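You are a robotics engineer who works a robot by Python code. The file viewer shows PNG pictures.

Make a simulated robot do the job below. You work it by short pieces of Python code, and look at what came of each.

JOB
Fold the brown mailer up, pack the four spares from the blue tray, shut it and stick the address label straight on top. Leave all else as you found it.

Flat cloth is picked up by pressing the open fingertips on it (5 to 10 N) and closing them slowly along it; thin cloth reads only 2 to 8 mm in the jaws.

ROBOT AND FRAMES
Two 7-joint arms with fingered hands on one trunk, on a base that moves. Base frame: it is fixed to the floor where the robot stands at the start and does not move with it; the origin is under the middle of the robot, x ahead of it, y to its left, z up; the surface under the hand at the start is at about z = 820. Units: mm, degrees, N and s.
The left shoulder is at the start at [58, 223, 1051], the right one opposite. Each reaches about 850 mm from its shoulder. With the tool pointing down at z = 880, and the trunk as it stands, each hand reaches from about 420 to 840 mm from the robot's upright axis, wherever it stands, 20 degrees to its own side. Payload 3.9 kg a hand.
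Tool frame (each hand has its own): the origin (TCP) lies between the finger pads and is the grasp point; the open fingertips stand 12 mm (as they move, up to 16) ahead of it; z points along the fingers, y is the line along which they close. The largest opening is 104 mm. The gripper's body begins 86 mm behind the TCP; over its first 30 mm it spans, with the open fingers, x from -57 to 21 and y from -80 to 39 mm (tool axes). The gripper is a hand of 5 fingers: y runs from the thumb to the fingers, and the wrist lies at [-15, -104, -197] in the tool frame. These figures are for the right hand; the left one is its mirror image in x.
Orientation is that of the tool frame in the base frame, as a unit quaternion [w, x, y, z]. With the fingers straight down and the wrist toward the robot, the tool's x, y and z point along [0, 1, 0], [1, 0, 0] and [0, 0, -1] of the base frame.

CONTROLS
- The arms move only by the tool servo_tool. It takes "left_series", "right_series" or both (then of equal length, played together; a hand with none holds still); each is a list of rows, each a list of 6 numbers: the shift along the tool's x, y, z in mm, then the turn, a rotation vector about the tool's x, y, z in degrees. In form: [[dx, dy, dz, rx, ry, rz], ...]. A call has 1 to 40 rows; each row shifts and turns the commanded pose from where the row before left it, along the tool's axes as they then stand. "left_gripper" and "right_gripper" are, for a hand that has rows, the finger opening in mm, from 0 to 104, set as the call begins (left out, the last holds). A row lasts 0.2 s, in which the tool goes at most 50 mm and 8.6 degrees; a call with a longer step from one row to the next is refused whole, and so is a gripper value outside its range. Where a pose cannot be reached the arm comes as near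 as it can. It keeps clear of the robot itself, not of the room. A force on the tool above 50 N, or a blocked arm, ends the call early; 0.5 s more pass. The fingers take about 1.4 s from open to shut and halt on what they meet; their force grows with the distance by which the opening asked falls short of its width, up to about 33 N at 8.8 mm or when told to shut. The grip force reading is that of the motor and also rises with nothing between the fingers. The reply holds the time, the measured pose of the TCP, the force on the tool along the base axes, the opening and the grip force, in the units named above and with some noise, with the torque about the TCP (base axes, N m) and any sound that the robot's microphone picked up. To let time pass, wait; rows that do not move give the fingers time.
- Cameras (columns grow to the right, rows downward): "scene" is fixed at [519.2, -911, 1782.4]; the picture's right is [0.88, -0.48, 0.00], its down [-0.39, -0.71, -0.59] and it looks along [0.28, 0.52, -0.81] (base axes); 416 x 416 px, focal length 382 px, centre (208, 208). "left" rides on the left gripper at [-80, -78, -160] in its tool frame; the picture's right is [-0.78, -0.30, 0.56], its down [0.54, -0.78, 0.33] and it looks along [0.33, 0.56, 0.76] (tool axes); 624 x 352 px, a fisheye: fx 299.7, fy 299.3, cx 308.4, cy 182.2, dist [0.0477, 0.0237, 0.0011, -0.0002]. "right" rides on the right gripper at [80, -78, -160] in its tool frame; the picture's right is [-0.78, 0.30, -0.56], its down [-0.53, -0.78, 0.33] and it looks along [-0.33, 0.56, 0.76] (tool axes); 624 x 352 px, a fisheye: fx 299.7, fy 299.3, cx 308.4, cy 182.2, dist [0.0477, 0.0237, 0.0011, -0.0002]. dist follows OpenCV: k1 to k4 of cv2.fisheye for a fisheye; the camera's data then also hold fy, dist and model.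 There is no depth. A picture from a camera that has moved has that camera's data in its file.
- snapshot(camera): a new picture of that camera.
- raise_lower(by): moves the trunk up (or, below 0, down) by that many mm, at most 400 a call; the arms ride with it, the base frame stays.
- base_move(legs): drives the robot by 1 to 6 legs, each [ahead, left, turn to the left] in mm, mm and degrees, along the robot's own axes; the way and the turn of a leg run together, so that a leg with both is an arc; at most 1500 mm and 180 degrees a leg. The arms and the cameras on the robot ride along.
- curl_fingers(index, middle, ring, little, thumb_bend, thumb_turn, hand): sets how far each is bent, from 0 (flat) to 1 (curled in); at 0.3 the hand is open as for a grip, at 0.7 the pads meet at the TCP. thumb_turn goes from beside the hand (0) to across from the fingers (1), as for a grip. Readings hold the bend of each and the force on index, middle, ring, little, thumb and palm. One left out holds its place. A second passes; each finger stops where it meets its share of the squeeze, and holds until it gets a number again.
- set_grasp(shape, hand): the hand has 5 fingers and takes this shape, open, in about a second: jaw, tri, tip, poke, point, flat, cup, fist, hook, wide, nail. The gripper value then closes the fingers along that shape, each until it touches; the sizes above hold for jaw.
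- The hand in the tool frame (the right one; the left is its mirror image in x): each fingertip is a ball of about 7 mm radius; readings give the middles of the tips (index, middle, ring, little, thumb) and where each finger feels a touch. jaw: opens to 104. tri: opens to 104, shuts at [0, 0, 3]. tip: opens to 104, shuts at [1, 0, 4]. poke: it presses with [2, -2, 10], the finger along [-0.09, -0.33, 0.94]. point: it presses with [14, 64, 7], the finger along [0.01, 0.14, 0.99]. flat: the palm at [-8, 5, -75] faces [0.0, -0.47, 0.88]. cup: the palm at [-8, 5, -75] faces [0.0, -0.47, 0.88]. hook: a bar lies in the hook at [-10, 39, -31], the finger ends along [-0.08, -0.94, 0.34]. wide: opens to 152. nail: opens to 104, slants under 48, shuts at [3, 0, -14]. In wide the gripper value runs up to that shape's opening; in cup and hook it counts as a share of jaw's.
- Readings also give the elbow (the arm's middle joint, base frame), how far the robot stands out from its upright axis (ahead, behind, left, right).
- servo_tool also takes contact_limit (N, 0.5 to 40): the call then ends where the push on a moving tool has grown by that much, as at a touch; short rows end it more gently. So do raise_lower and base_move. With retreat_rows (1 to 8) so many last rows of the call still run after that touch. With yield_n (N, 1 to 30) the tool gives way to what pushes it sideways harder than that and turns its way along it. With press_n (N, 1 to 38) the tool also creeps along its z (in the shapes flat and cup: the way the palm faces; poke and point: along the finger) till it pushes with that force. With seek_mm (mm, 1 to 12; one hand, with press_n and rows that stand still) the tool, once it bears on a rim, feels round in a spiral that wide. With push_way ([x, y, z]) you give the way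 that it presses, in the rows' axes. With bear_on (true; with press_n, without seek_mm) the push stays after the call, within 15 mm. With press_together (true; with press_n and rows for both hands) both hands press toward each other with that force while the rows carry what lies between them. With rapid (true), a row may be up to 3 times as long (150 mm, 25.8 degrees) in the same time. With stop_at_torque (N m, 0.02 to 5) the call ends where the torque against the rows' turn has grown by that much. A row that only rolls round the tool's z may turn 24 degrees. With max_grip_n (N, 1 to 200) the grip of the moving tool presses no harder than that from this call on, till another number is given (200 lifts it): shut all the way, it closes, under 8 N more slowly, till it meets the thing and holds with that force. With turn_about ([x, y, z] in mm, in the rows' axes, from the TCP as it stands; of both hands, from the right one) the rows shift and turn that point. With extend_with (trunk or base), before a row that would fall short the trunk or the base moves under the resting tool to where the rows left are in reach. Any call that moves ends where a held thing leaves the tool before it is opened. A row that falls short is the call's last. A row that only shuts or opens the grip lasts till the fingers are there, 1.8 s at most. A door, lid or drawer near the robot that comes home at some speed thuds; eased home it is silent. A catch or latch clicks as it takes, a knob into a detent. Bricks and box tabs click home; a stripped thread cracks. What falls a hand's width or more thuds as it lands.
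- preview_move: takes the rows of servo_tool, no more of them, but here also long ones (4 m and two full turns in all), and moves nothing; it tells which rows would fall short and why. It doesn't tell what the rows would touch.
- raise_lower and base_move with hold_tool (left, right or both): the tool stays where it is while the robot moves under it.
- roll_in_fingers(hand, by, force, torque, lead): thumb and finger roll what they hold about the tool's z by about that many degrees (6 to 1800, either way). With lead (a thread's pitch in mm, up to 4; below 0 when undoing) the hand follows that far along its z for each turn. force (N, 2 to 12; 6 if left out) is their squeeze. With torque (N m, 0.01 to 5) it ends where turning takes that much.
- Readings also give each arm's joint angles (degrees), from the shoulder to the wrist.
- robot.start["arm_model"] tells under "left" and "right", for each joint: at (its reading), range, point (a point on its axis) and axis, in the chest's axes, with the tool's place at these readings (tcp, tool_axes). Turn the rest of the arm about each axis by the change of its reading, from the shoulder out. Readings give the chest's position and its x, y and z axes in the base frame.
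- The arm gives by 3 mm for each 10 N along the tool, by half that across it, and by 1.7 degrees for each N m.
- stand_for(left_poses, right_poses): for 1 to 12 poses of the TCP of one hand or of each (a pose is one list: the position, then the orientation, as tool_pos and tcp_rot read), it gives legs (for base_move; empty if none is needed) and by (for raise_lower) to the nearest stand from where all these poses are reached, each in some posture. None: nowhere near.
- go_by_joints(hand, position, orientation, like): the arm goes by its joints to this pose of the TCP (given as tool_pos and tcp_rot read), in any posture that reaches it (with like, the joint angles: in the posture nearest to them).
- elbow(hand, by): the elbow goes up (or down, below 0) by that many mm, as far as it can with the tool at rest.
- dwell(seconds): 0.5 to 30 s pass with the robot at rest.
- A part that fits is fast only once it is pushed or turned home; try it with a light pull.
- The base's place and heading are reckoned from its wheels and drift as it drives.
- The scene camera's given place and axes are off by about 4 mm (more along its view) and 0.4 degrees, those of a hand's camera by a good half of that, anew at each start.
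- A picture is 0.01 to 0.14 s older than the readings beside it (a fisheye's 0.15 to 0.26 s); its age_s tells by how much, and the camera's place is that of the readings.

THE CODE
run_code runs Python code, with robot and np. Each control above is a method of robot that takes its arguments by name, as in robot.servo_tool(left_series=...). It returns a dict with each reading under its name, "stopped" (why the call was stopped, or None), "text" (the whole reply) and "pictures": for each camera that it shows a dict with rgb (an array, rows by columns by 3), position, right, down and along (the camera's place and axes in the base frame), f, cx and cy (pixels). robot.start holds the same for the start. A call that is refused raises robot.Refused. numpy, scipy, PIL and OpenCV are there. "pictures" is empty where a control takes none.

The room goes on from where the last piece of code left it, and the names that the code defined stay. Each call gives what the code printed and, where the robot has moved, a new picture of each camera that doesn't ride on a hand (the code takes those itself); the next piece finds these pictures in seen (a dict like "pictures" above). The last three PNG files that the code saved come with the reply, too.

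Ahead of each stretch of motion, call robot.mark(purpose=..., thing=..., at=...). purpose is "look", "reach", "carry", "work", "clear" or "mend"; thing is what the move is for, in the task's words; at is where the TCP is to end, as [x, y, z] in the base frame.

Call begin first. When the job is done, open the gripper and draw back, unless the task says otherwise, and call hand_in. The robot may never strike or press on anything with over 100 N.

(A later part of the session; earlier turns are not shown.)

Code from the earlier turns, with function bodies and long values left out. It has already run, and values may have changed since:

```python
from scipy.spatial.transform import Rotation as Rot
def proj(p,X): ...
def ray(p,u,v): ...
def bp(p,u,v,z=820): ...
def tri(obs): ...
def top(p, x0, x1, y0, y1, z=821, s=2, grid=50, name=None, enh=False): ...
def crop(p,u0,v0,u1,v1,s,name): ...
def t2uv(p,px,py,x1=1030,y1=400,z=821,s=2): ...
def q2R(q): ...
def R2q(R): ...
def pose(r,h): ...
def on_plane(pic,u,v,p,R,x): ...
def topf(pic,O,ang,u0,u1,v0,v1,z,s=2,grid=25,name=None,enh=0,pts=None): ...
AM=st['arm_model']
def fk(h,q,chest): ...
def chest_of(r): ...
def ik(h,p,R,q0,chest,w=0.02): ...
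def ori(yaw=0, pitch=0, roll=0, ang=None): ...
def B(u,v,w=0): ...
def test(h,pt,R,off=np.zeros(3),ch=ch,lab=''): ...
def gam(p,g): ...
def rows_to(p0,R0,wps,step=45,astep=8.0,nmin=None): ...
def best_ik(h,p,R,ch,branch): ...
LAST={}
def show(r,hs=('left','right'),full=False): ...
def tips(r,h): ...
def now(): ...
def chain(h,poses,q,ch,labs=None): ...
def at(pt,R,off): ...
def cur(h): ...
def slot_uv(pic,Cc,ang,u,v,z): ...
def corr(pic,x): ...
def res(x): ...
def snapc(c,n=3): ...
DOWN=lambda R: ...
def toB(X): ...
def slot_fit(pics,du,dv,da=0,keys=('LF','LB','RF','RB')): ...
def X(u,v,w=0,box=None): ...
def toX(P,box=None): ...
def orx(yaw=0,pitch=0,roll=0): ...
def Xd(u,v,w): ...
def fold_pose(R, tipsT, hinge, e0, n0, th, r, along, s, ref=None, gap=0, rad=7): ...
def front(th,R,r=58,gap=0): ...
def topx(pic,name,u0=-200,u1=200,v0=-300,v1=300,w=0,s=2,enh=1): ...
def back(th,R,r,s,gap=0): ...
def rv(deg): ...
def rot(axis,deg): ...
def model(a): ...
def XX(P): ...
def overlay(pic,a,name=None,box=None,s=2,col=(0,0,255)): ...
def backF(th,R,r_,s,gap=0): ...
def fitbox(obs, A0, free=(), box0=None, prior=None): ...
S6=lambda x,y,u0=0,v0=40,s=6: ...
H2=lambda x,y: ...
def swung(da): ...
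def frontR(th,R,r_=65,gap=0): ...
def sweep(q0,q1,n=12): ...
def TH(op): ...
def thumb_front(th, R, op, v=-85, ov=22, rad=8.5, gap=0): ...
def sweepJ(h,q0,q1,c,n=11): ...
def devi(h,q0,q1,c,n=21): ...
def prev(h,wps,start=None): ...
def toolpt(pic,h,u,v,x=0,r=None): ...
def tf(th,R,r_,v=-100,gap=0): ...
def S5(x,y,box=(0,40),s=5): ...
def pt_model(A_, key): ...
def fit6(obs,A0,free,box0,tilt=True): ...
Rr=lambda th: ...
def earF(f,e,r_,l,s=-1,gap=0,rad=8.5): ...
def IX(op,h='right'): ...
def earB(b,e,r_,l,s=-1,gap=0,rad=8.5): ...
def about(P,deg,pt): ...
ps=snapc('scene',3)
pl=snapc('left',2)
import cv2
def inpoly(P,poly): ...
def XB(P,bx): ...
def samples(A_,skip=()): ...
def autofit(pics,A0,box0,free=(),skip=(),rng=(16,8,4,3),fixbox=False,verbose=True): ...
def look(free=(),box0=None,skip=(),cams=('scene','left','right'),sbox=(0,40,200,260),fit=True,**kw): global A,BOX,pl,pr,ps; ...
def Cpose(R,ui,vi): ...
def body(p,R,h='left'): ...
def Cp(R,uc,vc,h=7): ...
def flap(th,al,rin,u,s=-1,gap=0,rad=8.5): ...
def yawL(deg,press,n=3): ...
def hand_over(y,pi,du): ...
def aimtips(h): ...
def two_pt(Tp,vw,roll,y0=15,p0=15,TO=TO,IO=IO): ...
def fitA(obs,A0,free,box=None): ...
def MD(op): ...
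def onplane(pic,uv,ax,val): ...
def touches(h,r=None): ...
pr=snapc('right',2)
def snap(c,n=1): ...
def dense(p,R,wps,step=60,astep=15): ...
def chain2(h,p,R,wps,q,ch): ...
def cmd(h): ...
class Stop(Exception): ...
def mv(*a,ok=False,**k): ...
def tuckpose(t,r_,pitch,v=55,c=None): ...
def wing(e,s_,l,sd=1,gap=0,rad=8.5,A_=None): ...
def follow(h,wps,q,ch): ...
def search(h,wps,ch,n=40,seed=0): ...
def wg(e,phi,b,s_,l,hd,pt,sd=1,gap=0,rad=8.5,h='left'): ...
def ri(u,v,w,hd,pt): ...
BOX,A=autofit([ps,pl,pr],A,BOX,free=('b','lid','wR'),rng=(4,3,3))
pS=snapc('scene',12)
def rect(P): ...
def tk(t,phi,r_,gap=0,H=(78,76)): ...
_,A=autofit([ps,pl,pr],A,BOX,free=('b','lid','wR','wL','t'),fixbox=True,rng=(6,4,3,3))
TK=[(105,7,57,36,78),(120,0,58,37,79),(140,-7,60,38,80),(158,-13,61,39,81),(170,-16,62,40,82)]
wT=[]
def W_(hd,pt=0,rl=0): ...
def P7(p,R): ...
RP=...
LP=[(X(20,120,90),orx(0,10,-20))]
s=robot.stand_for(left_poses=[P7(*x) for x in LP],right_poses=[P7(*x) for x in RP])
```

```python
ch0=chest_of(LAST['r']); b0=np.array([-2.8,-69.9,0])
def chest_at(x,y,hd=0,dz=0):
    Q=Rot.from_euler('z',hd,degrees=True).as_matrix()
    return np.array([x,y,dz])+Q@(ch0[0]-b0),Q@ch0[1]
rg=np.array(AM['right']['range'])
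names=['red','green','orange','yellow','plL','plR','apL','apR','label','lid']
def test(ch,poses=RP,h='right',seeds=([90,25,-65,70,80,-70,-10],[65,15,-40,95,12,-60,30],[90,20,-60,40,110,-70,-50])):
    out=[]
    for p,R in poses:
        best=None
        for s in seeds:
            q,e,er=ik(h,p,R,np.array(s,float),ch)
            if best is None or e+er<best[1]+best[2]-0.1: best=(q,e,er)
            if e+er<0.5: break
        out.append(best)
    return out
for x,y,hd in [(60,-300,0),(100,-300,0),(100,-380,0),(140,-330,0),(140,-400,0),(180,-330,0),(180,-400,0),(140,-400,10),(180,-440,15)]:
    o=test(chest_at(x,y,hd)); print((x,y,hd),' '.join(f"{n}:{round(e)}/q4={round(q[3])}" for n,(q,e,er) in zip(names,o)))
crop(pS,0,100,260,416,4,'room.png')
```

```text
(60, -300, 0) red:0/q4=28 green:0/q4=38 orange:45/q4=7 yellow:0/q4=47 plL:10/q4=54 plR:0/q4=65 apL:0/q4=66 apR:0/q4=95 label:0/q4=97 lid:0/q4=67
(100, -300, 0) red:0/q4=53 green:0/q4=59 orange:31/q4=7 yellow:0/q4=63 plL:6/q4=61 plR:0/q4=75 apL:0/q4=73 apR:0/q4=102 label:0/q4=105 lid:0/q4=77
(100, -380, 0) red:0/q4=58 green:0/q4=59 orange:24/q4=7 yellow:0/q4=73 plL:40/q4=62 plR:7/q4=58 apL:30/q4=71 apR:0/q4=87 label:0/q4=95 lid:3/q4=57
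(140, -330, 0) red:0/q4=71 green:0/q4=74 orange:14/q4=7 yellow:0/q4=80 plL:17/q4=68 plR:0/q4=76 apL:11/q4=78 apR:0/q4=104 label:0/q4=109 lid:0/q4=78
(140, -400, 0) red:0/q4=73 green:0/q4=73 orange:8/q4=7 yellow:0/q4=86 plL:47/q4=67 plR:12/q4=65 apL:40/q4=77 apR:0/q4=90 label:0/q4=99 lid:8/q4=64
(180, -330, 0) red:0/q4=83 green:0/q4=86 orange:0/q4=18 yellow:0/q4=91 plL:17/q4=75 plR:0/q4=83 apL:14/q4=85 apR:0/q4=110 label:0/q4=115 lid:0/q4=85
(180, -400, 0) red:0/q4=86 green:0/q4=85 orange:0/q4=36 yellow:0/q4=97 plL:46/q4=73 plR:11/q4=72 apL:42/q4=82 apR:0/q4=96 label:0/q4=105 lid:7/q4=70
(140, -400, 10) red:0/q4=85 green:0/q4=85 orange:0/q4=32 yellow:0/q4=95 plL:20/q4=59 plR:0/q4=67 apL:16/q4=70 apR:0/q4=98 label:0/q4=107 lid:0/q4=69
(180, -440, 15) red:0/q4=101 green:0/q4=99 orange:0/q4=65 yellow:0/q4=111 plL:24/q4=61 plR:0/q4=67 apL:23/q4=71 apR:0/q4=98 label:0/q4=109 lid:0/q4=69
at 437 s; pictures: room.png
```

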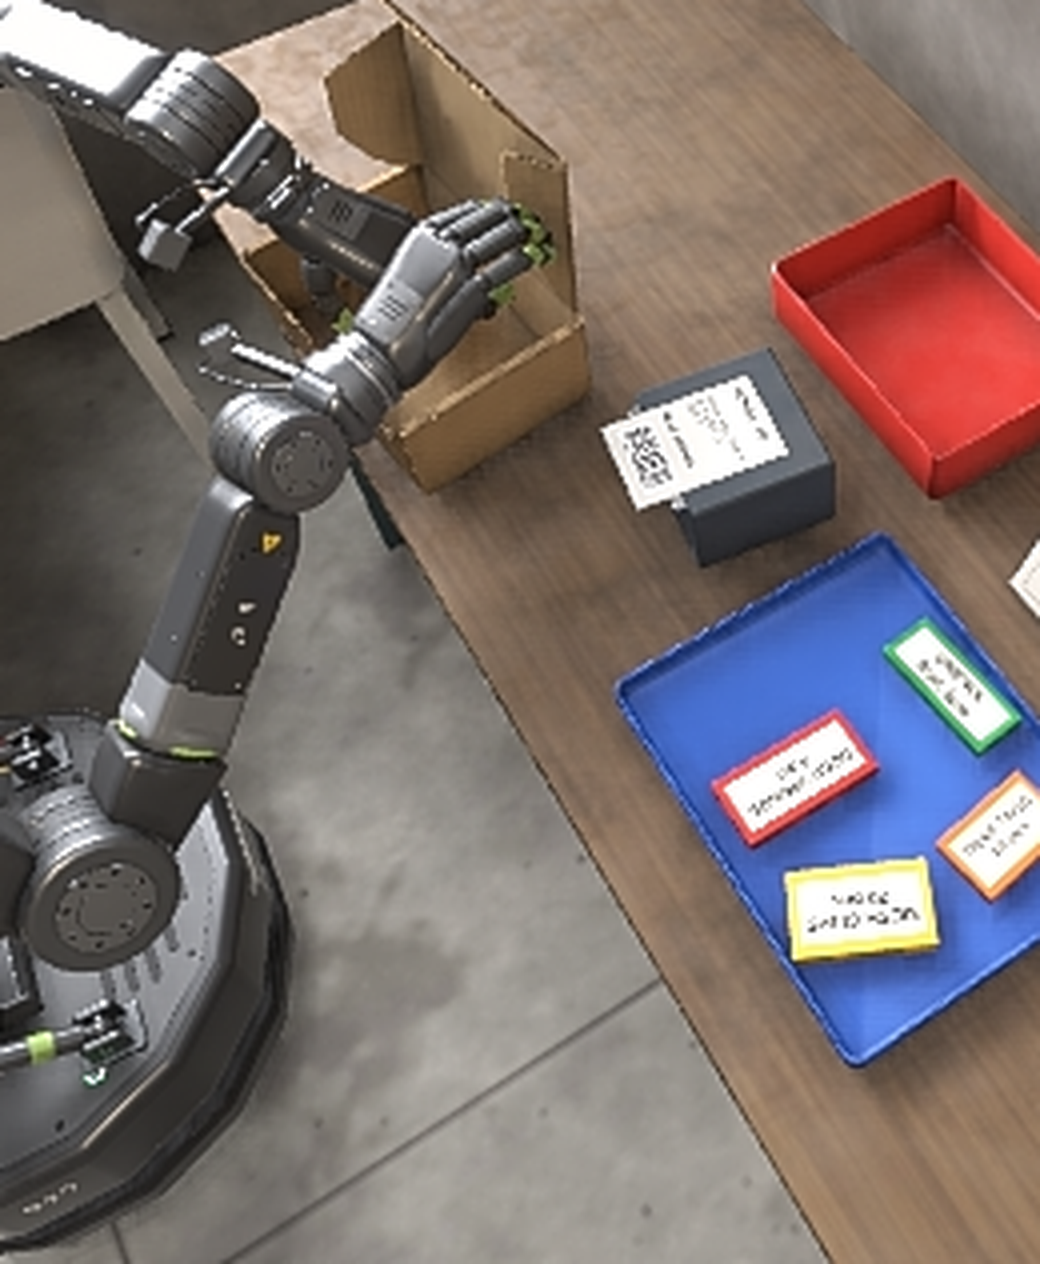

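```python
print('base front',[bp(pS,72.5,335,z).round() for z in (100,200,300)])
RP2=RP+[(np.array([795,-641,836.]),W_(13)),(np.array([795,-641,836.]),W_(103,0,8))]
names2=names+['or13','or103r']
for x,y,hd in [(80,-300,8),(100,-320,12),(120,-340,12),(140,-340,12),(160,-330,12),(160,-360,15),(130,-380,20),(150,-380,20)]:
    o=test(chest_at(x,y,hd),RP2); print((x,y,hd),' '.join(f"{n}:{round(e)}/{round(q[1])}/{round(q[3])}" for n,(q,e,er) in zip(names2,o)))
```

```text
base front [array([ 257., -158.,  100.]), array([ 272., -202.,  200.]), array([ 288., -247.,  300.])]
(80, -300, 8) red:0/44/57 green:0/41/63 orange:28/30/7 yellow:0/60/66 plL:0/-17/61 plR:0/-2/79 apL:0/-15/78 apR:0/12/106 label:0/30/109 lid:0/-3/81 or13:0/53/63 or103r:38/29/7
(100, -320, 12) red:0/54/71 green:0/50/75 orange:15/34/7 yellow:0/72/78 plL:0/-15/64 plR:0/-1/83 apL:0/-15/79 apR:0/13/109 label:0/32/113 lid:0/-1/85 or13:0/63/76 or103r:24/33/7
(120, -340, 12) red:0/56/79 green:0/51/82 orange:5/32/7 yellow:0/75/86 plL:0/-19/62 plR:0/-4/82 apL:0/-19/76 apR:0/8/109 label:0/28/114 lid:0/-4/84 or13:0/65/84 or103r:15/32/7
(140, -340, 12) red:0/60/85 green:0/53/88 orange:0/39/23 yellow:0/79/91 plL:0/-19/65 plR:0/-5/85 apL:0/-20/78 apR:0/7/111 label:0/28/117 lid:0/-5/87 or13:0/69/89 or103r:7/32/7
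(160, -330, 12) red:0/64/90 green:0/57/93 orange:0/46/37 yellow:0/83/95 plL:0/-18/72 plR:0/-4/91 apL:0/-20/83 apR:0/7/116 label:0/30/121 lid:0/-4/92 or13:0/73/93 or103r:1/34/8
(160, -360, 15) red:0/67/94 green:0/59/96 orange:0/52/48 yellow:0/87/100 plL:0/-20/66 plR:0/-5/87 apL:0/-21/77 apR:0/5/113 label:0/27/119 lid:0/-5/88 or13:0/76/98 or103r:0/45/33
(130, -380, 20) red:0/70/91 green:0/61/93 orange:0/54/43 yellow:0/89/98 plL:0/-16/60 plR:0/-1/82 apL:0/-17/73 apR:0/10/109 label:0/30/116 lid:0/-1/84 or13:0/78/95 or103r:0/44/23
(150, -380, 20) red:0/73/96 green:0/64/98 orange:0/59/53 yellow:0/92/103 plL:0/-17/63 plR:0/-2/85 apL:0/-18/75 apR:0/8/111 label:0/30/119 lid:0/-2/86 or13:0/81/100 or103r:0/52/40
at 437 s; pictures: none, as the robot has not moved
```

```python
wT=[ri(102,-22,163,5,40)+(3,)]
robot.mark(purpose='work',thing='tuck flap of the mailer',at=wT[-1][0].round().tolist())
r=mv(right=wT)
A2=dict(A); A2.update(lid=-18,t=170)
_,A2=autofit([snapc('scene',2),snapc('right',1),snapc('left',1)],A2,BOX,free=('lid','t'),fixbox=True)
wB=[ri(65,-22,166,5,40)+(2,),ri(15,-26,172,6,37)+(2,),ri(-30,-50,172,15,28)+(2,),ri(-55,-120,165,30,16)+(2,)]
robot.mark(purpose='clear',thing='tuck flap of the mailer',at=wB[-1][0].round().tolist())
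r=mv(right=wB)
A.update(b=86,lid=-3,t=88)
look(free=('lid','t'),fixbox=True)
print(A)
```

```text
t 437.9 stopped: None
  right pos [691.9 -85.  972.4] B [ -64.4 -150.9  149.9] F [-2.9, 0.7, 1.6] T [0.0, -0.07, 0.03] w 36.7 ff [0.3, 3.4, 0.0, 0.0, 0.0, 0.0] q [68, 14, -42, 92, 12, -58, 34] elb [333.4, -358.0, 893.0]
  extra {'left_still pressing with': 20, 'left_touch': [[-9.0, 34.8, 11.8], [8.6, 33.6, 11.8], None, None, [-4.4, -38.0, 12.3]], 'right_touch': [None, [-14.4, 22.4, 10.7], None, None, None], "right joints allow a turn about the tool's z of": [150.0, -140.0], 'stops so far': 1}
   err right [-0.3 -0.5  0.5] 0.2
box [-147.3 -131.5    7.4] {'lid': -21.1, 't': 166.2} n [88, 38, 48] med res 0.74
t 440.7 stopped: None
  right pos [ 564.4 -224.7  985.4] B [-203.7 -278.8  162.9] F [0.4, 0.0, 0.3] T [-0.02, 0.01, 0.02] w 37.1 ff [0.0, 0.1, 0.0, 0.0, 0.1, 0.1] q [71, 37, -28, 103, 69, -82, 2] elb [294.1, -482.4, 937.6]
  extra {'left_still pressing with': 20, 'left_touch': [[-8.2, 34.9, 11.9], [7.7, 33.5, 11.8], None, None, [-4.0, -37.7, 12.4]], "right joints allow a turn about the tool's z of": [170.0, -160.0], 'stops so far': 1}
   err right [ 0.  -0.9  1.2] 0.4
box [-147.3 -131.5    7.4] {'lid': -5.2, 't': 95.7} n [128, 34, 100] med res 0.75
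L [[-4.0, 2.0, 9.0], [10.0, 12.0, 9.0], [24.0, 18.0, 14.0], [38.0, 25.0, 25.0], [-38.0, 59.0, 11.0]]
R [[-55.0, -120.0, 166.0], [-47.0, -135.0, 167.0], [-39.0, -150.0, 169.0], [-33.0, -164.0, 183.0], [-98.0, -151.0, 153.0]]
{'b': 86, 'lid': -5.172679834673239, 'f': 84.89473227646968, 'efR': 92, 'ebR': 91, 'ebL': 90, 'oR': 89.10947168472839, 'iR': 180, 'efL': 90, 'oL': 90, 'iL': 180, 't': 95.72050475008339, 'wL': 86.11730144495006, 'wR': 92.16547696179052}
at 441 s; pictures: scene, s.png, l.png, r.png
```

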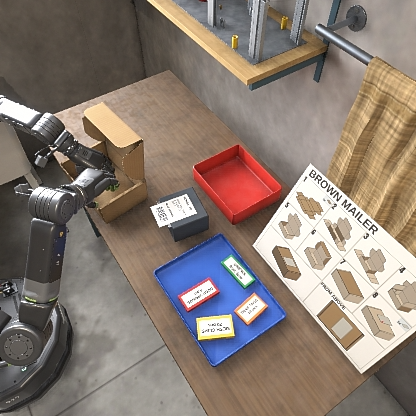

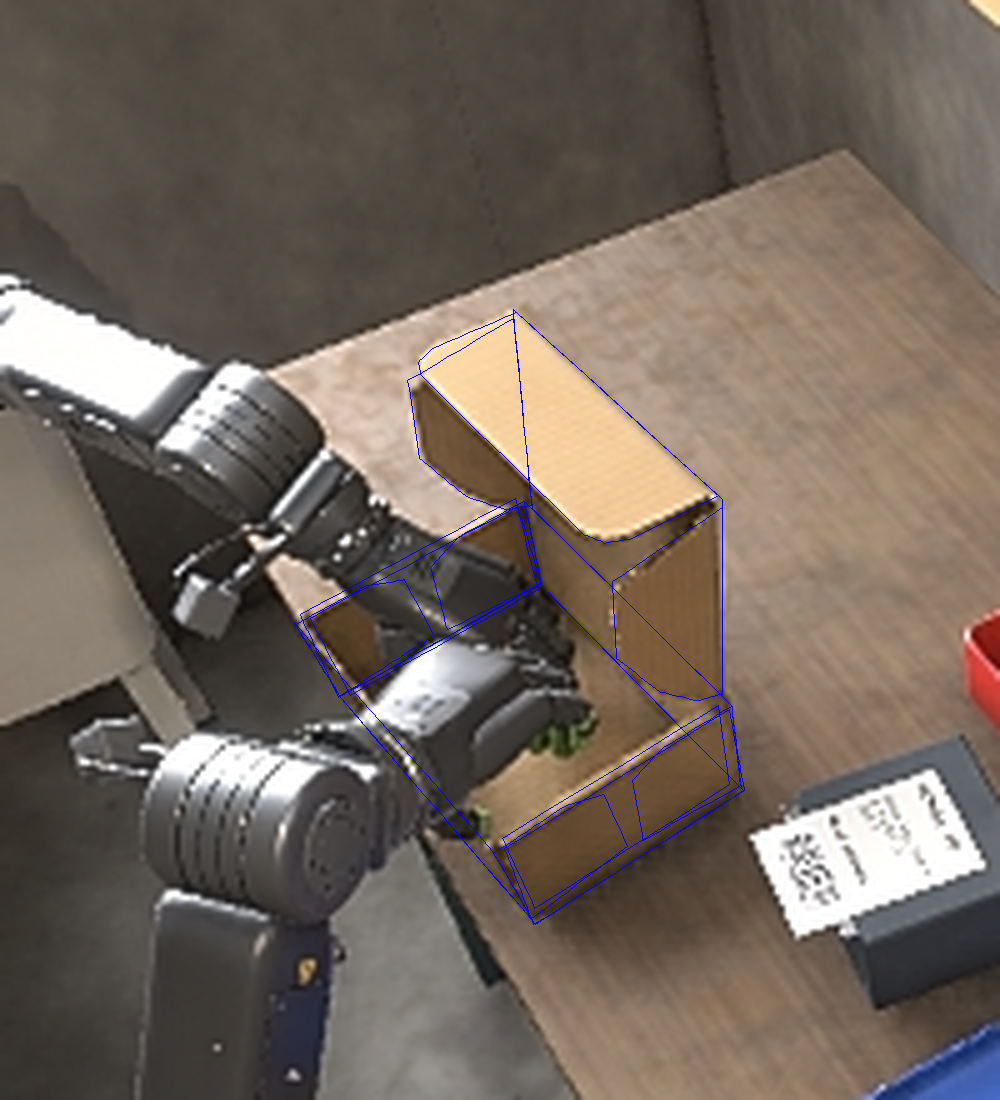

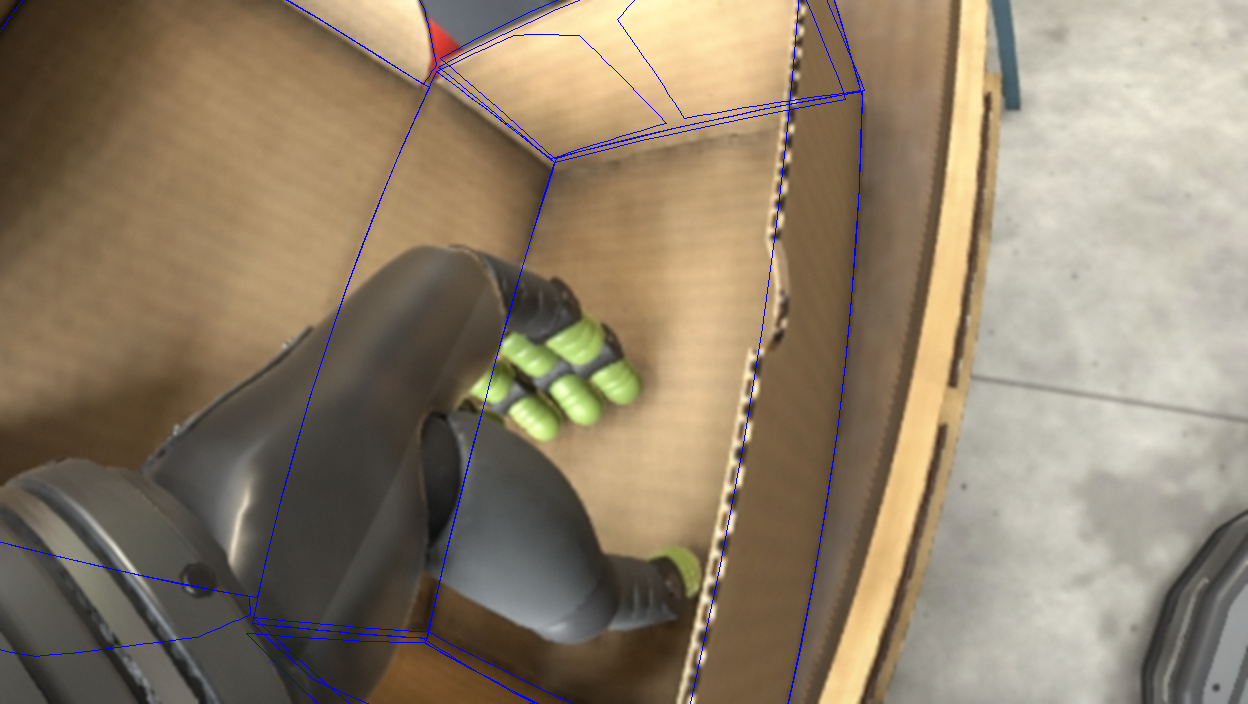

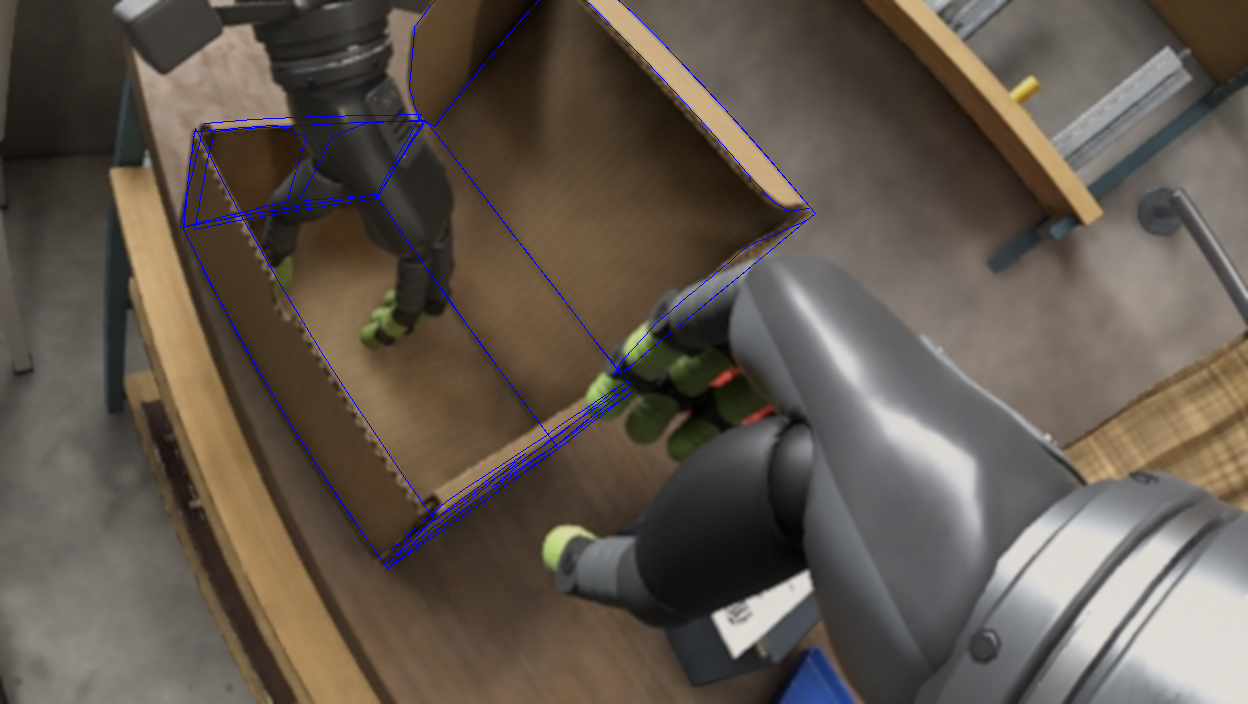

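```python
NB=np.array([145,-345,0.]); NH=15.0
Q=Rot.from_euler('z',-(NH-0.2),degrees=True).as_matrix()
def pre(p,R): return (b0+Q@(p-NB),Q@R)
tR=pre(np.array([692,-548,935.]),W_(95)); tL=pre(X(-40,280,170),orx(-5,15))
print(tR[0],tL[0])
ch=chest_of(LAST['r'])
wL=[(X(-22,32,50),orx(-55,-0.5),2),(X(-26,30,102),orx(-54,0),2),(X(-55,60,150),orx(-42,8),2),(X(-75,170,172),orx(-30,12)),tL]
wR=[(X(-100,-220,145),orx(45,8),3),(tR[0],tR[1],5)]
print('left'); qL=chain2('left',*cur('left'),wL,np.array(LAST['r']['left_joint angles']),ch)
print('right'); qR=chain2('right',*cur('right'),wR,np.array(LAST['r']['right_joint angles']),ch)
chN=chest_at(145,-345,15)
print('after'); chain2('right',np.array([692,-548,935.]),W_(95),[(np.array([692,-542,836.]),W_(95)),(np.array([680,-520,945.]),W_(90)),(X(-80,-110,120),orx(10)),(X(-5,55,100),orx(0)),(X(0,58,16),orx(0))],qR,chN)
```

```text
[ 474.19690471 -405.89397748  935.        ] [485.2251015  356.22648499 992.5       ]
left
0 [579. -47. 872.] [ 94  27 -79  89  73 -64  20] 0.0 0.0 elb [ 349.  285. 1028.] wr [ 514.   34. 1071.]
1 [576. -49. 924.] [ 99  27 -77  89  76 -68  21] 0.0 0.0 elb [ 351.  282. 1054.] wr [ 507.   31. 1122.]
2 [541. -26. 972.] [102  35 -74 106  66 -72  44] 0.0 0.0 elb [ 329.  323. 1069.] wr [ 434.   51. 1153.]
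3 [498.  77. 994.] [103  53 -71 123  65 -77  53] 0.0 0.0 elb [ 261.  402. 1072.] wr [ 366.  134. 1166.]
4 [485. 356. 992.] [ 98  91 -69 112  84 -58  17] 0.0 0.0 elb [  63.  480. 1059.] wr [ 336.  390. 1156.]
right
0 [ 558. -309.  968.] [ 72  42 -25  89  84 -92 -24] 0.0 0.0 elb [ 281. -506.  954.] wr [ 500. -428. 1148.]
1 [ 474. -406.  935.] [  66   53  -21   88   99 -107  -50] 0.0 0.0 elb [ 229. -552.  955.] wr [ 471. -511. 1132.]
after
0 [ 692. -542.  836.] [ 51  54 -20  90  95 -97 -57] 0.0 0.0 elb [ 462. -762.  916.] wr [ 716. -645. 1033.]
1 [ 680. -520.  945.] [  65   53  -21   95   98 -104  -40] 0.0 0.0 elb [ 493. -749.  953.] wr [ 695. -624. 1142.]
2 [ 553. -198.  942.] [  89    9  -63  115   50 -115   77] 0.0 0.0 elb [ 574. -497. 1001.] wr [ 463. -252. 1140.]
3 [591. -20. 922.] [  95  -19  -71   67   40 -101   76] 0.0 0.0 elb [ 514. -348. 1035.] wr [ 492.  -58. 1120.]
4 [595. -16. 838.] [ 87 -18 -77  66  35 -94  79] 0.0 0.0 elb [ 511. -353.  990.] wr [ 496.  -54. 1036.]
at 441 s; pictures: none, as the robot has not moved
```

```python
stL=cmd('left')
robot.mark(purpose='clear',thing='mailer',at=tL[0].round().tolist())
r=mv(left=wL,right=wR,start={'left':stL},right_gripper=70)
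look(free=('lid','t'))
BOXpre=BOX; Apre=dict(A); psPre=ps; plPre=pl; prPre=pr
```

```text
cmd offset left [ -1.7   1.9 -14.1   0.2  -0.5  -0.5]
t 441.7 stopped: stopped in row 3 (left hand): the held thing left the tool; the commanded pose is now the measured one
  left pos [581.6 -44.6 852.9] B [-170.7 -100.9   30.4] F [0.8, 0.2, 0.8] T [0.01, -0.01, 0.0] w 55.8 ff [0.0, 0.1, 0.0, 0.0, 0.0, 0.0] q [92, 27, -79, 89, 72, -63, 21] elb [347.0, 286.7, 1015.7]
  right pos [ 562.7 -258.1  977.5] B [-208.4 -311.9  155. ] F [-0.4, 0.3, -0.2] T [-0.03, 0.0, 0.02] w 68.1 ff [0.1, 0.0, 0.1, 0.0, 0.0, 0.0] q [71, 40, -27, 98, 77, -85, -8] elb [287.9, -497.2, 946.1]
  extra {"left joints allow a turn about the tool's z of": [90.0, -150.0], "right joints allow a turn about the tool's z of": [200.0, -150.0], 'stops so far': 1, 'stopped in row 3 (left hand)': 'the held thing left the tool; the commanded pose is now the measured one'}
   err left [  96.4 -400.8 -139.6] 38.3
   err right [ 88.5 147.8  42.5] 34.3
Traceback (most recent call last):
  File "code209", line 3, in <module>
    r=mv(left=wL,right=wR,start={'left':stL},right_gripper=70)
  File "code160", line 5, in mv
    if r['stopped'] and not ok: raise Stop(r['stopped'])
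                                ^^^^^^^^^^^^^^^^^^^^^^^^
Stop: stopped in row 3 (left hand): the held thing left the tool; the commanded pose is now the measured one
at 442 s; pictures: scene
```

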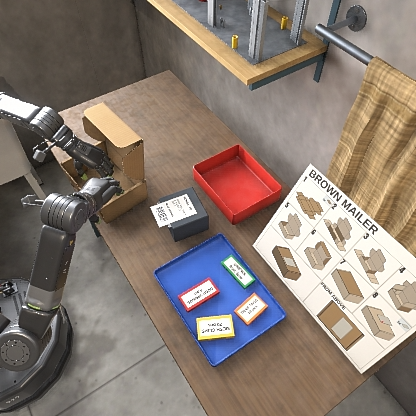

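```python
robot.mark(purpose='clear',thing='mailer',at=tL[0].round().tolist())
r=mv(left=wL[1:],right=[(wR[0][0],wR[0][1],2),wR[1]])
look(free=('lid','t'))
BOXpre=BOX; Apre=dict(A); psPre=ps; plPre=pl; prPre=pr
print(BOX,A)
```

```text
t 445.8 stopped: None
  left pos [483.7 354.9 991.2] B [-232.9  305.7  168.7] F [-0.4, 0.2, 0.5] T [0.0, -0.02, -0.02] w 55.8 ff [0.1, 0.0, 0.1, 0.1, 0.0, 0.1] q [94, 92, -64, 113, 84, -57, 17] elb [57.6, 481.0, 1057.7]
  right pos [ 474.1 -405.3  936.9] B [-309.7 -450.7  114.4] F [0.0, 0.0, -0.4] T [0.02, 0.02, 0.03] w 68.2 ff [0.0, 0.0, 0.1, 0.0, 0.0, 0.0] q [68, 57, -26, 89, 103, -104, -50] elb [222.7, -562.9, 969.7]
  extra {"left joints allow a turn about the tool's z of": [180.0, -160.0], "right joints allow a turn about the tool's z of": [220.0, -120.0], 'stops so far': 1}
   err left [-1.5 -1.3 -1.3] 0.3
   err right [-0.1  0.6  1.9] 0.2
box [-146.  -132.2    6. ] {'lid': -3.9, 't': 91.8} n [155, 18, 87] med res 0.51
L [[-9.0, 428.0, 174.0], [-4.0, 444.0, 174.0], [1.0, 459.0, 179.0], [6.0, 474.0, 190.0], [-72.0, 454.0, 157.0]]
R [[-187.0, -260.0, 110.0], [-172.0, -264.0, 110.0], [-154.0, -271.0, 113.0], [-141.0, -273.0, 127.0], [-211.0, -340.0, 111.0]]
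(-146.00013674836958, -132.16734618712772, 6.018139355101268) {'b': 86, 'lid': -3.883859151736348, 'f': 84.89473227646968, 'efR': 92, 'ebR': 91, 'ebL': 90, 'oR': 89.10947168472839, 'iR': 180, 'efL': 90, 'oL': 90, 'iL': 180, 't': 91.81751119723685, 'wL': 86.11730144495006, 'wR': 92.16547696179052}
at 446 s; pictures: scene, s.png, l.png, r.png
```

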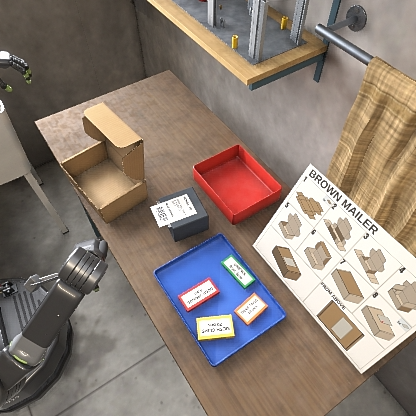

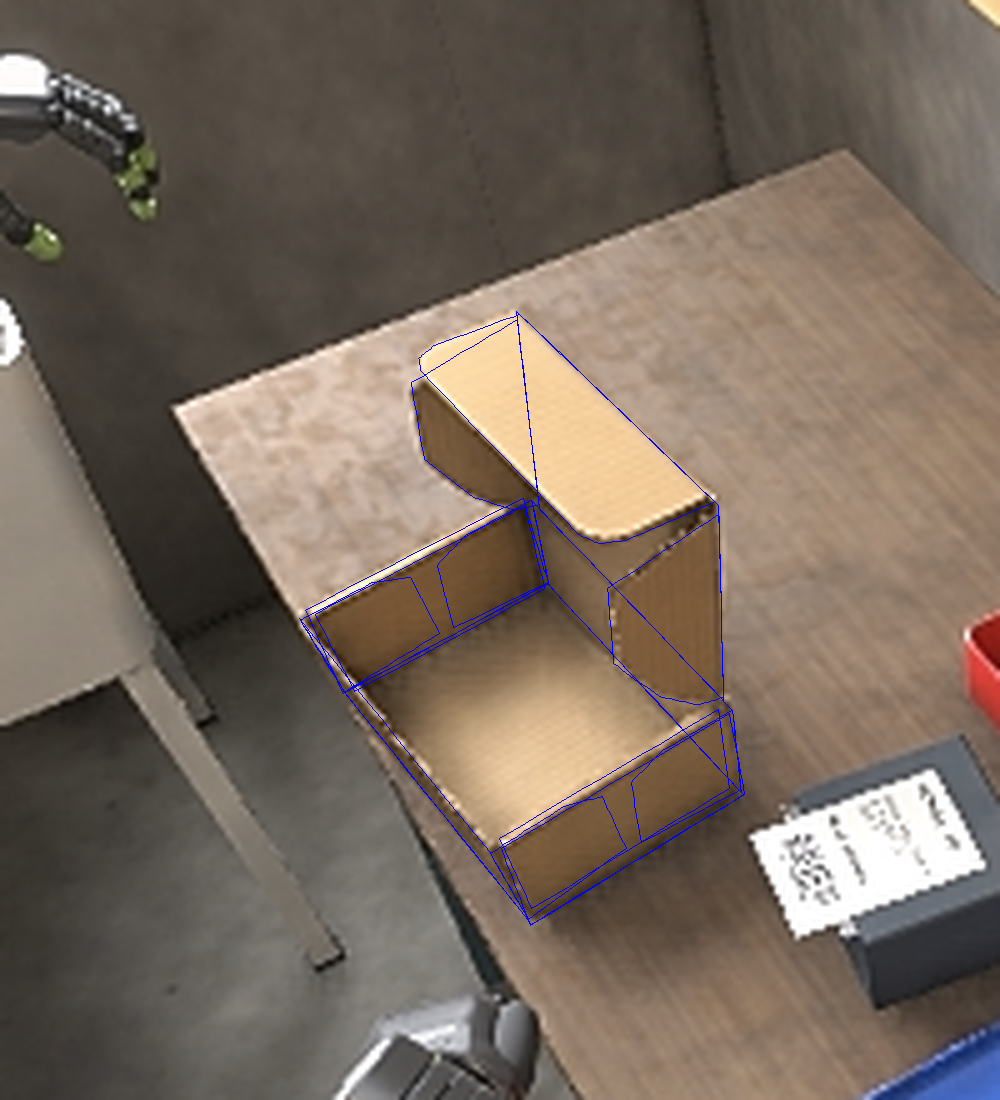

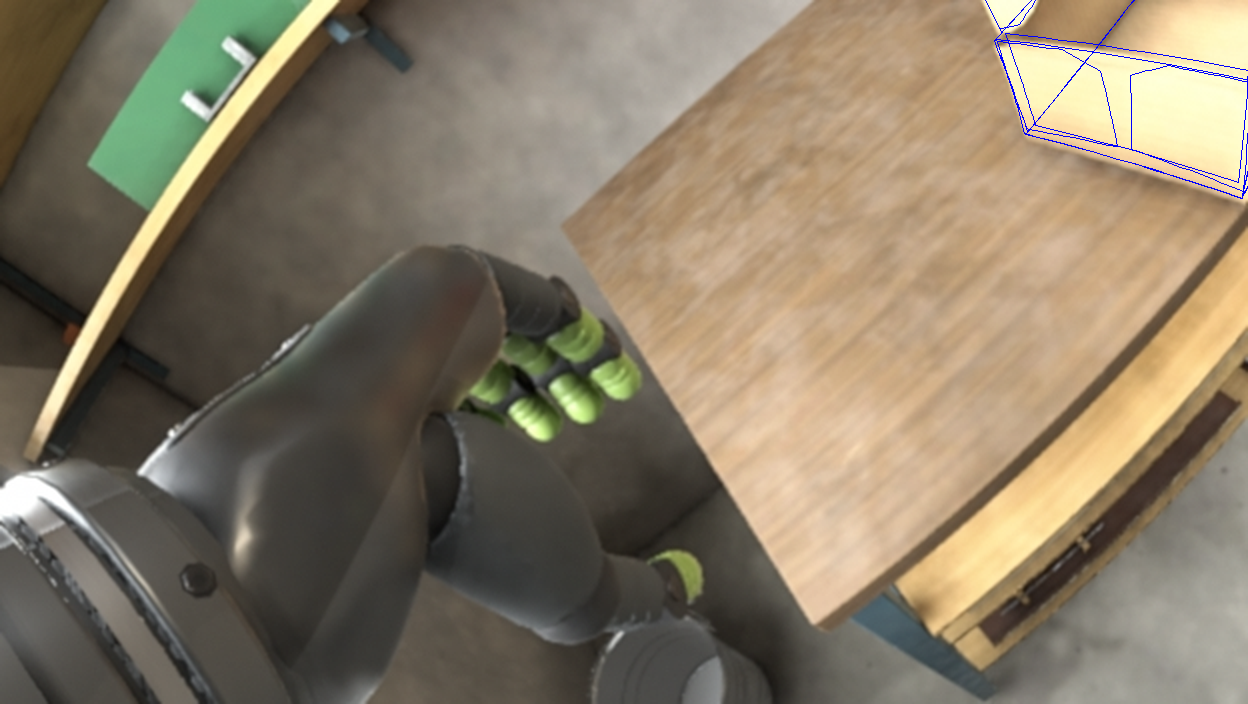

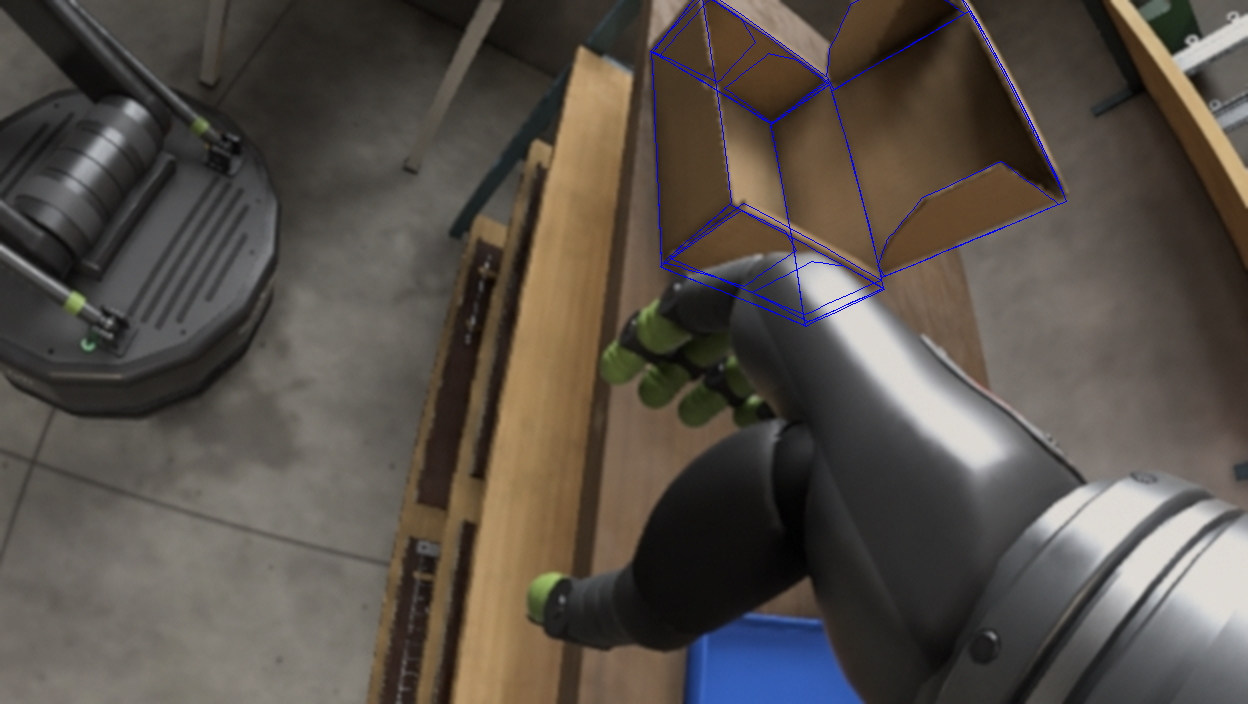

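```python
print([bp(pr,200,255,z).round() for z in (100,200,300)])
robot.mark(purpose='reach',thing='red spare in the blue tray',at=[692,-548,935])
r=show(robot.base_move(legs=[[110.4,-293,14.8]]))
print(r['robot x, y, heading'])
ps=snapc('scene',4); pl=snapc('left',3); pr=snapc('right',3)
overlay(ps,A,'s.png',(0,40,300,380),3); overlay(pl,A,'l.png',None,2); overlay(pr,A,'r.png',None,2)
```

```text
[array([ 589., -277.,  100.]), array([ 568., -296.,  200.]), array([ 548., -315.,  300.])]
t 448.3 stopped: None
  left pos [508.  191.3 990.6] B [-223.1  140.6  168.1] F [-0.7, -0.6, -0.4] T [0.01, -0.03, -0.01] w 55.8 ff [0.0, 0.0, 0.0, 0.0, 0.0, 0.0] q [94, 92, -64, 113, 84, -57, 17] elb [67.0, 206.2, 1057.5]
  right pos [ 690.2 -547.   936.9] B [-106.9 -610.9  114.4] F [-0.2, -0.2, -0.4] T [0.0, 0.03, -0.02] w 68.2 ff [0.1, 0.1, 0.1, 0.0, 0.1, 0.0] q [68, 57, -26, 89, 103, -104, -50] elb [485.3, -760.0, 967.3]
  extra {'stops so far': 1}
[139.6, -341.3, 14.6]
at 448 s; pictures: scene, s.png, l.png, r.png
```

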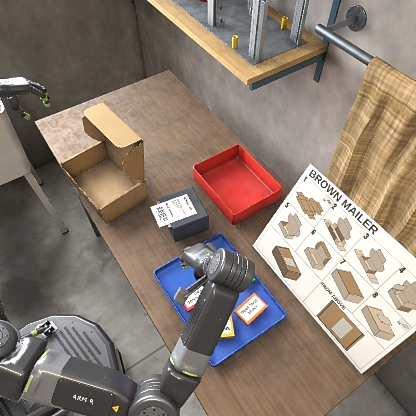

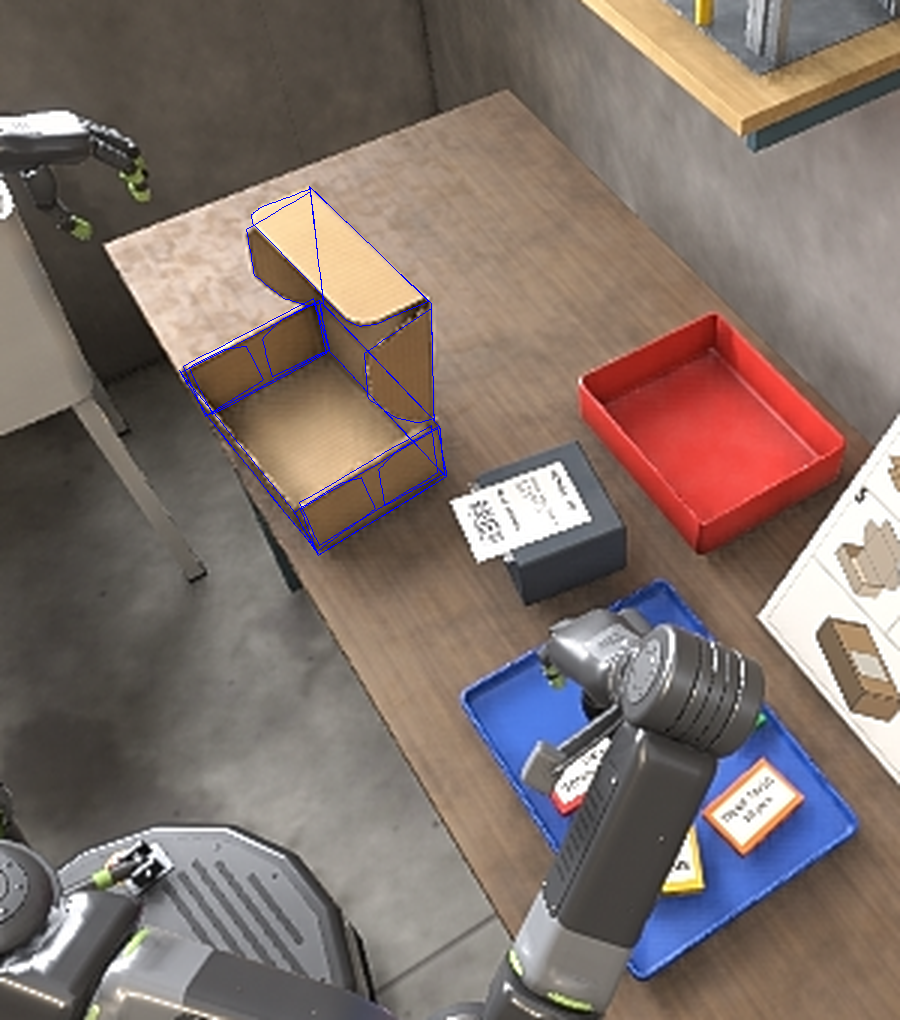

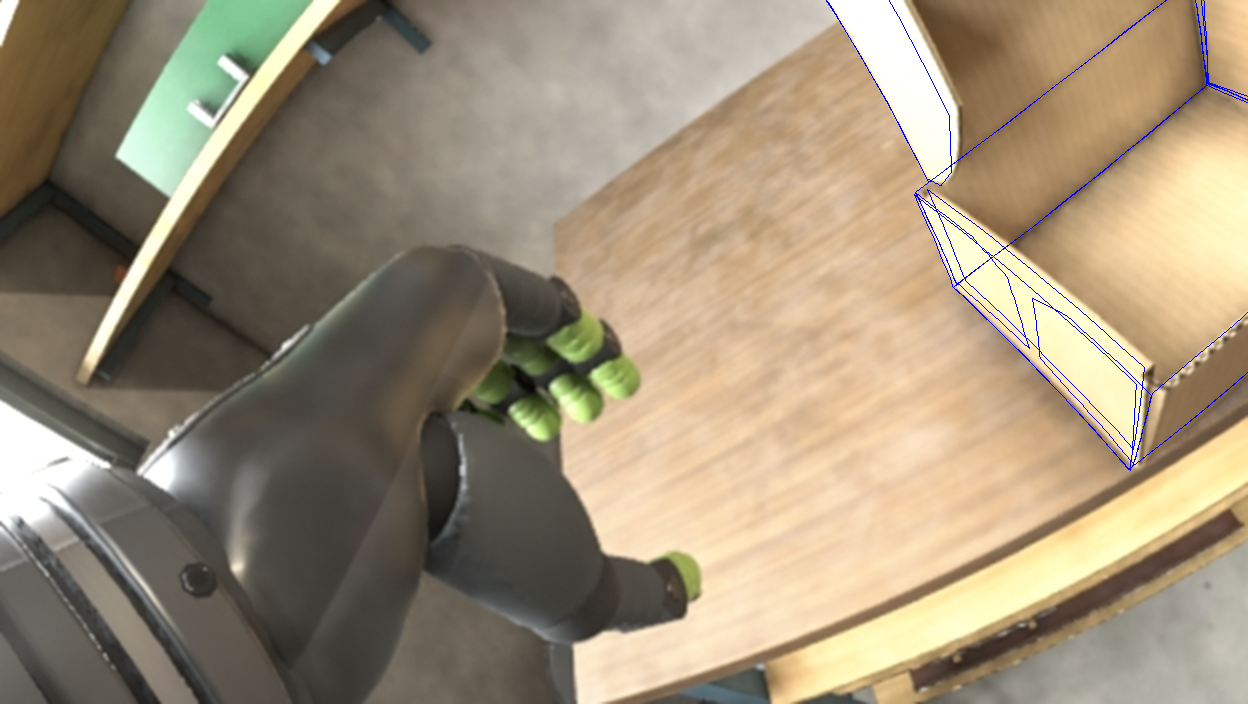

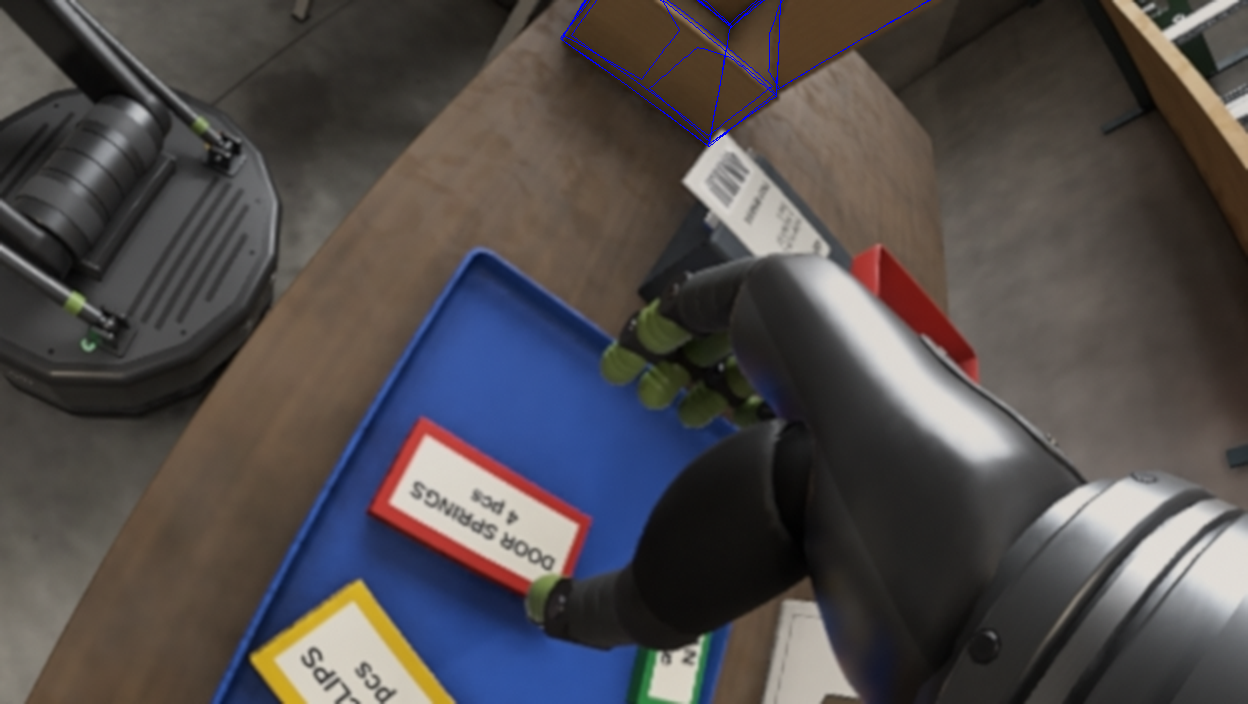

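```python
pr=snapc('right',8); prT1=pr
crop(pr,110,190,380,352,4,'r.png')
def quad(p,mask_fn,roi):
    u0,v0,u1,v1=roi; I=cv2.resize(p['rgb'][v0:v1,u0:u1],None,fx=8,fy=8,interpolation=cv2.INTER_CUBIC).astype(float)
    return I
print(pr['position'])
for z in (835,840,845,850):
    P=np.array([bp(pr,x/2-.5,y/2-.5,z) for x,y in [(421,417),(593,520),(369,511),(358,578),(250,657)]])
    S=np.array([bp(pS,145+x/7-.5,225+y/7-.5,z) for x,y in [(232,497),(450,364),(302,598),(357,655),(372,806)]])
    print(z,'len',np.linalg.norm(P[1]-P[0]).round(1),np.linalg.norm(P[2]-P[0]).round(1),np.linalg.norm(P[4]-P[3]).round(1),'|',np.linalg.norm(S[1]-S[0]).round(1),np.linalg.norm(S[2]-S[0]).round(1),np.linalg.norm(S[4]-S[3]).round(1)); print((P-S)[:,:2].round(1).tolist())
```

```text
[ 618.44969212 -630.1588337  1094.84619004]
835 len 100.6 49.6 54.1 | 98.5 48.0 54.4
[[-2.0, -8.5], [0.2, -10.0], [-4.0, -10.3], [-1.0, -8.2], [-1.4, -7.6]]
840 len 98.6 48.6 53.0 | 98.0 47.7 54.2
[[-1.8, -8.4], [-1.0, -10.0], [-3.8, -9.5], [-1.0, -7.1], [-1.2, -5.8]]
845 len 96.7 47.7 52.0 | 97.5 47.4 53.9
[[-1.6, -8.3], [-2.2, -10.0], [-3.7, -8.7], [-1.0, -5.9], [-0.9, -4.0]]
850 len 94.8 46.7 50.9 | 96.9 47.2 53.6
[[-1.4, -8.2], [-3.5, -10.0], [-3.5, -7.9], [-1.0, -4.8], [-0.6, -2.1]]
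at 448 s; pictures: r.png
```

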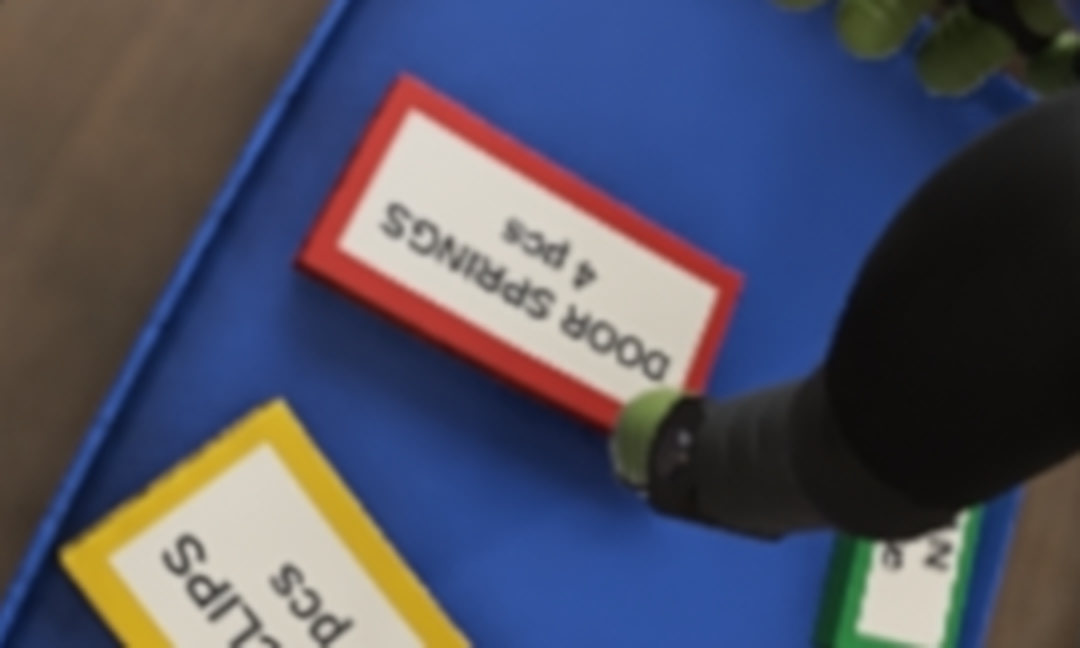

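```python
Bh,Ah=autofit([pl,pr],dict(A,wL=90),BOXpre,free=('wL',),rng=(8,5,3,3))
Bs,As=autofit([ps],A,BOXpre,free=(),rng=(5,3,3))
Bp,Ap=autofit([plPre,prPre],A,BOXpre,free=(),rng=(5,3,3))
def cp(p,pts,u0,v0,s,z): return np.array([bp(p,u0+x/s-.5,v0+y/s-.5,z) for x,y in pts])
for z in (838,842):
    P=cp(pr,[(403,71),(746,277),(294,261)],110,190,4,z); Wt=cp(pr,[(413,107),(720,289),(335,246)],110,190,4,z)
    print(z,(P[1]+P[2])/2,(Wt[1]+Wt[2])/2,np.linalg.norm(P[1]-P[0]),np.linalg.norm(P[2]-P[0]),np.degrees(np.arctan2(*(P[1]-P[0])[[1,0]])),np.degrees(np.arctan2(*(Wt[1]-Wt[0])[[1,0]])))
```

```text
box [-145.5 -133.5    7.1] {'wL': 88.5} n [41, 14] med res 0.23
box [-146.  -132.9    6. ] {} n [152] med res 0.51
box [-146.3 -132.1    5.9] {} n [18, 87] med res 0.45
838 [ 693.11083825 -548.65743622  838.        ] [ 693.38646796 -548.10596153  838.        ] 99.23979965022843 50.00117485568149 4.061389205736867 3.9862975806929795
842 [ 691.94810118 -549.92670009  842.        ] [ 692.21943837 -549.38381381  842.        ] 97.69428636644884 49.222480418405226 4.061389205736879 3.9862975806929173
at 448 s; pictures: none, as the robot has not moved
```

```python
BOX=(-146.0,-132.8,6.5); A.update(wL=88.5)
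Rg=W_(94)
def gpose(c,R,z,xoff): 
    p=np.array([c[0],c[1],z])-R[:,0]*xoff; return (p,R)
g=gpose((693,-548.5),Rg,872,-2)
robot.mark(purpose='reach',thing='red spare in the blue tray',at=gpose((693,-548.5),Rg,838,-2)[0].round().tolist())
r=mv(right=[g+(3,)])
prT2=snapc('right',8)
crop(prT2,60,100,400,352,4,'r.png')
```

```text
t 449.4 stopped: None
  right pos [ 689.4 -547.9  871.8] B [-107.8 -611.7   49.3] F [0.3, -0.4, -0.6] T [0.01, 0.0, -0.01] w 68.2 ff [0.1, 0.0, 0.1, 0.0, 0.0, 0.1] q [58, 58, -26, 91, 101, -96, -55] elb [465.6, -772.7, 947.0]
  extra {"right joints allow a turn about the tool's z of": [210.0, -120.0], 'stops so far': 1}
   err right [-1.6  0.7 -0.2] 0.2
at 449 s; pictures: scene, r.png
```

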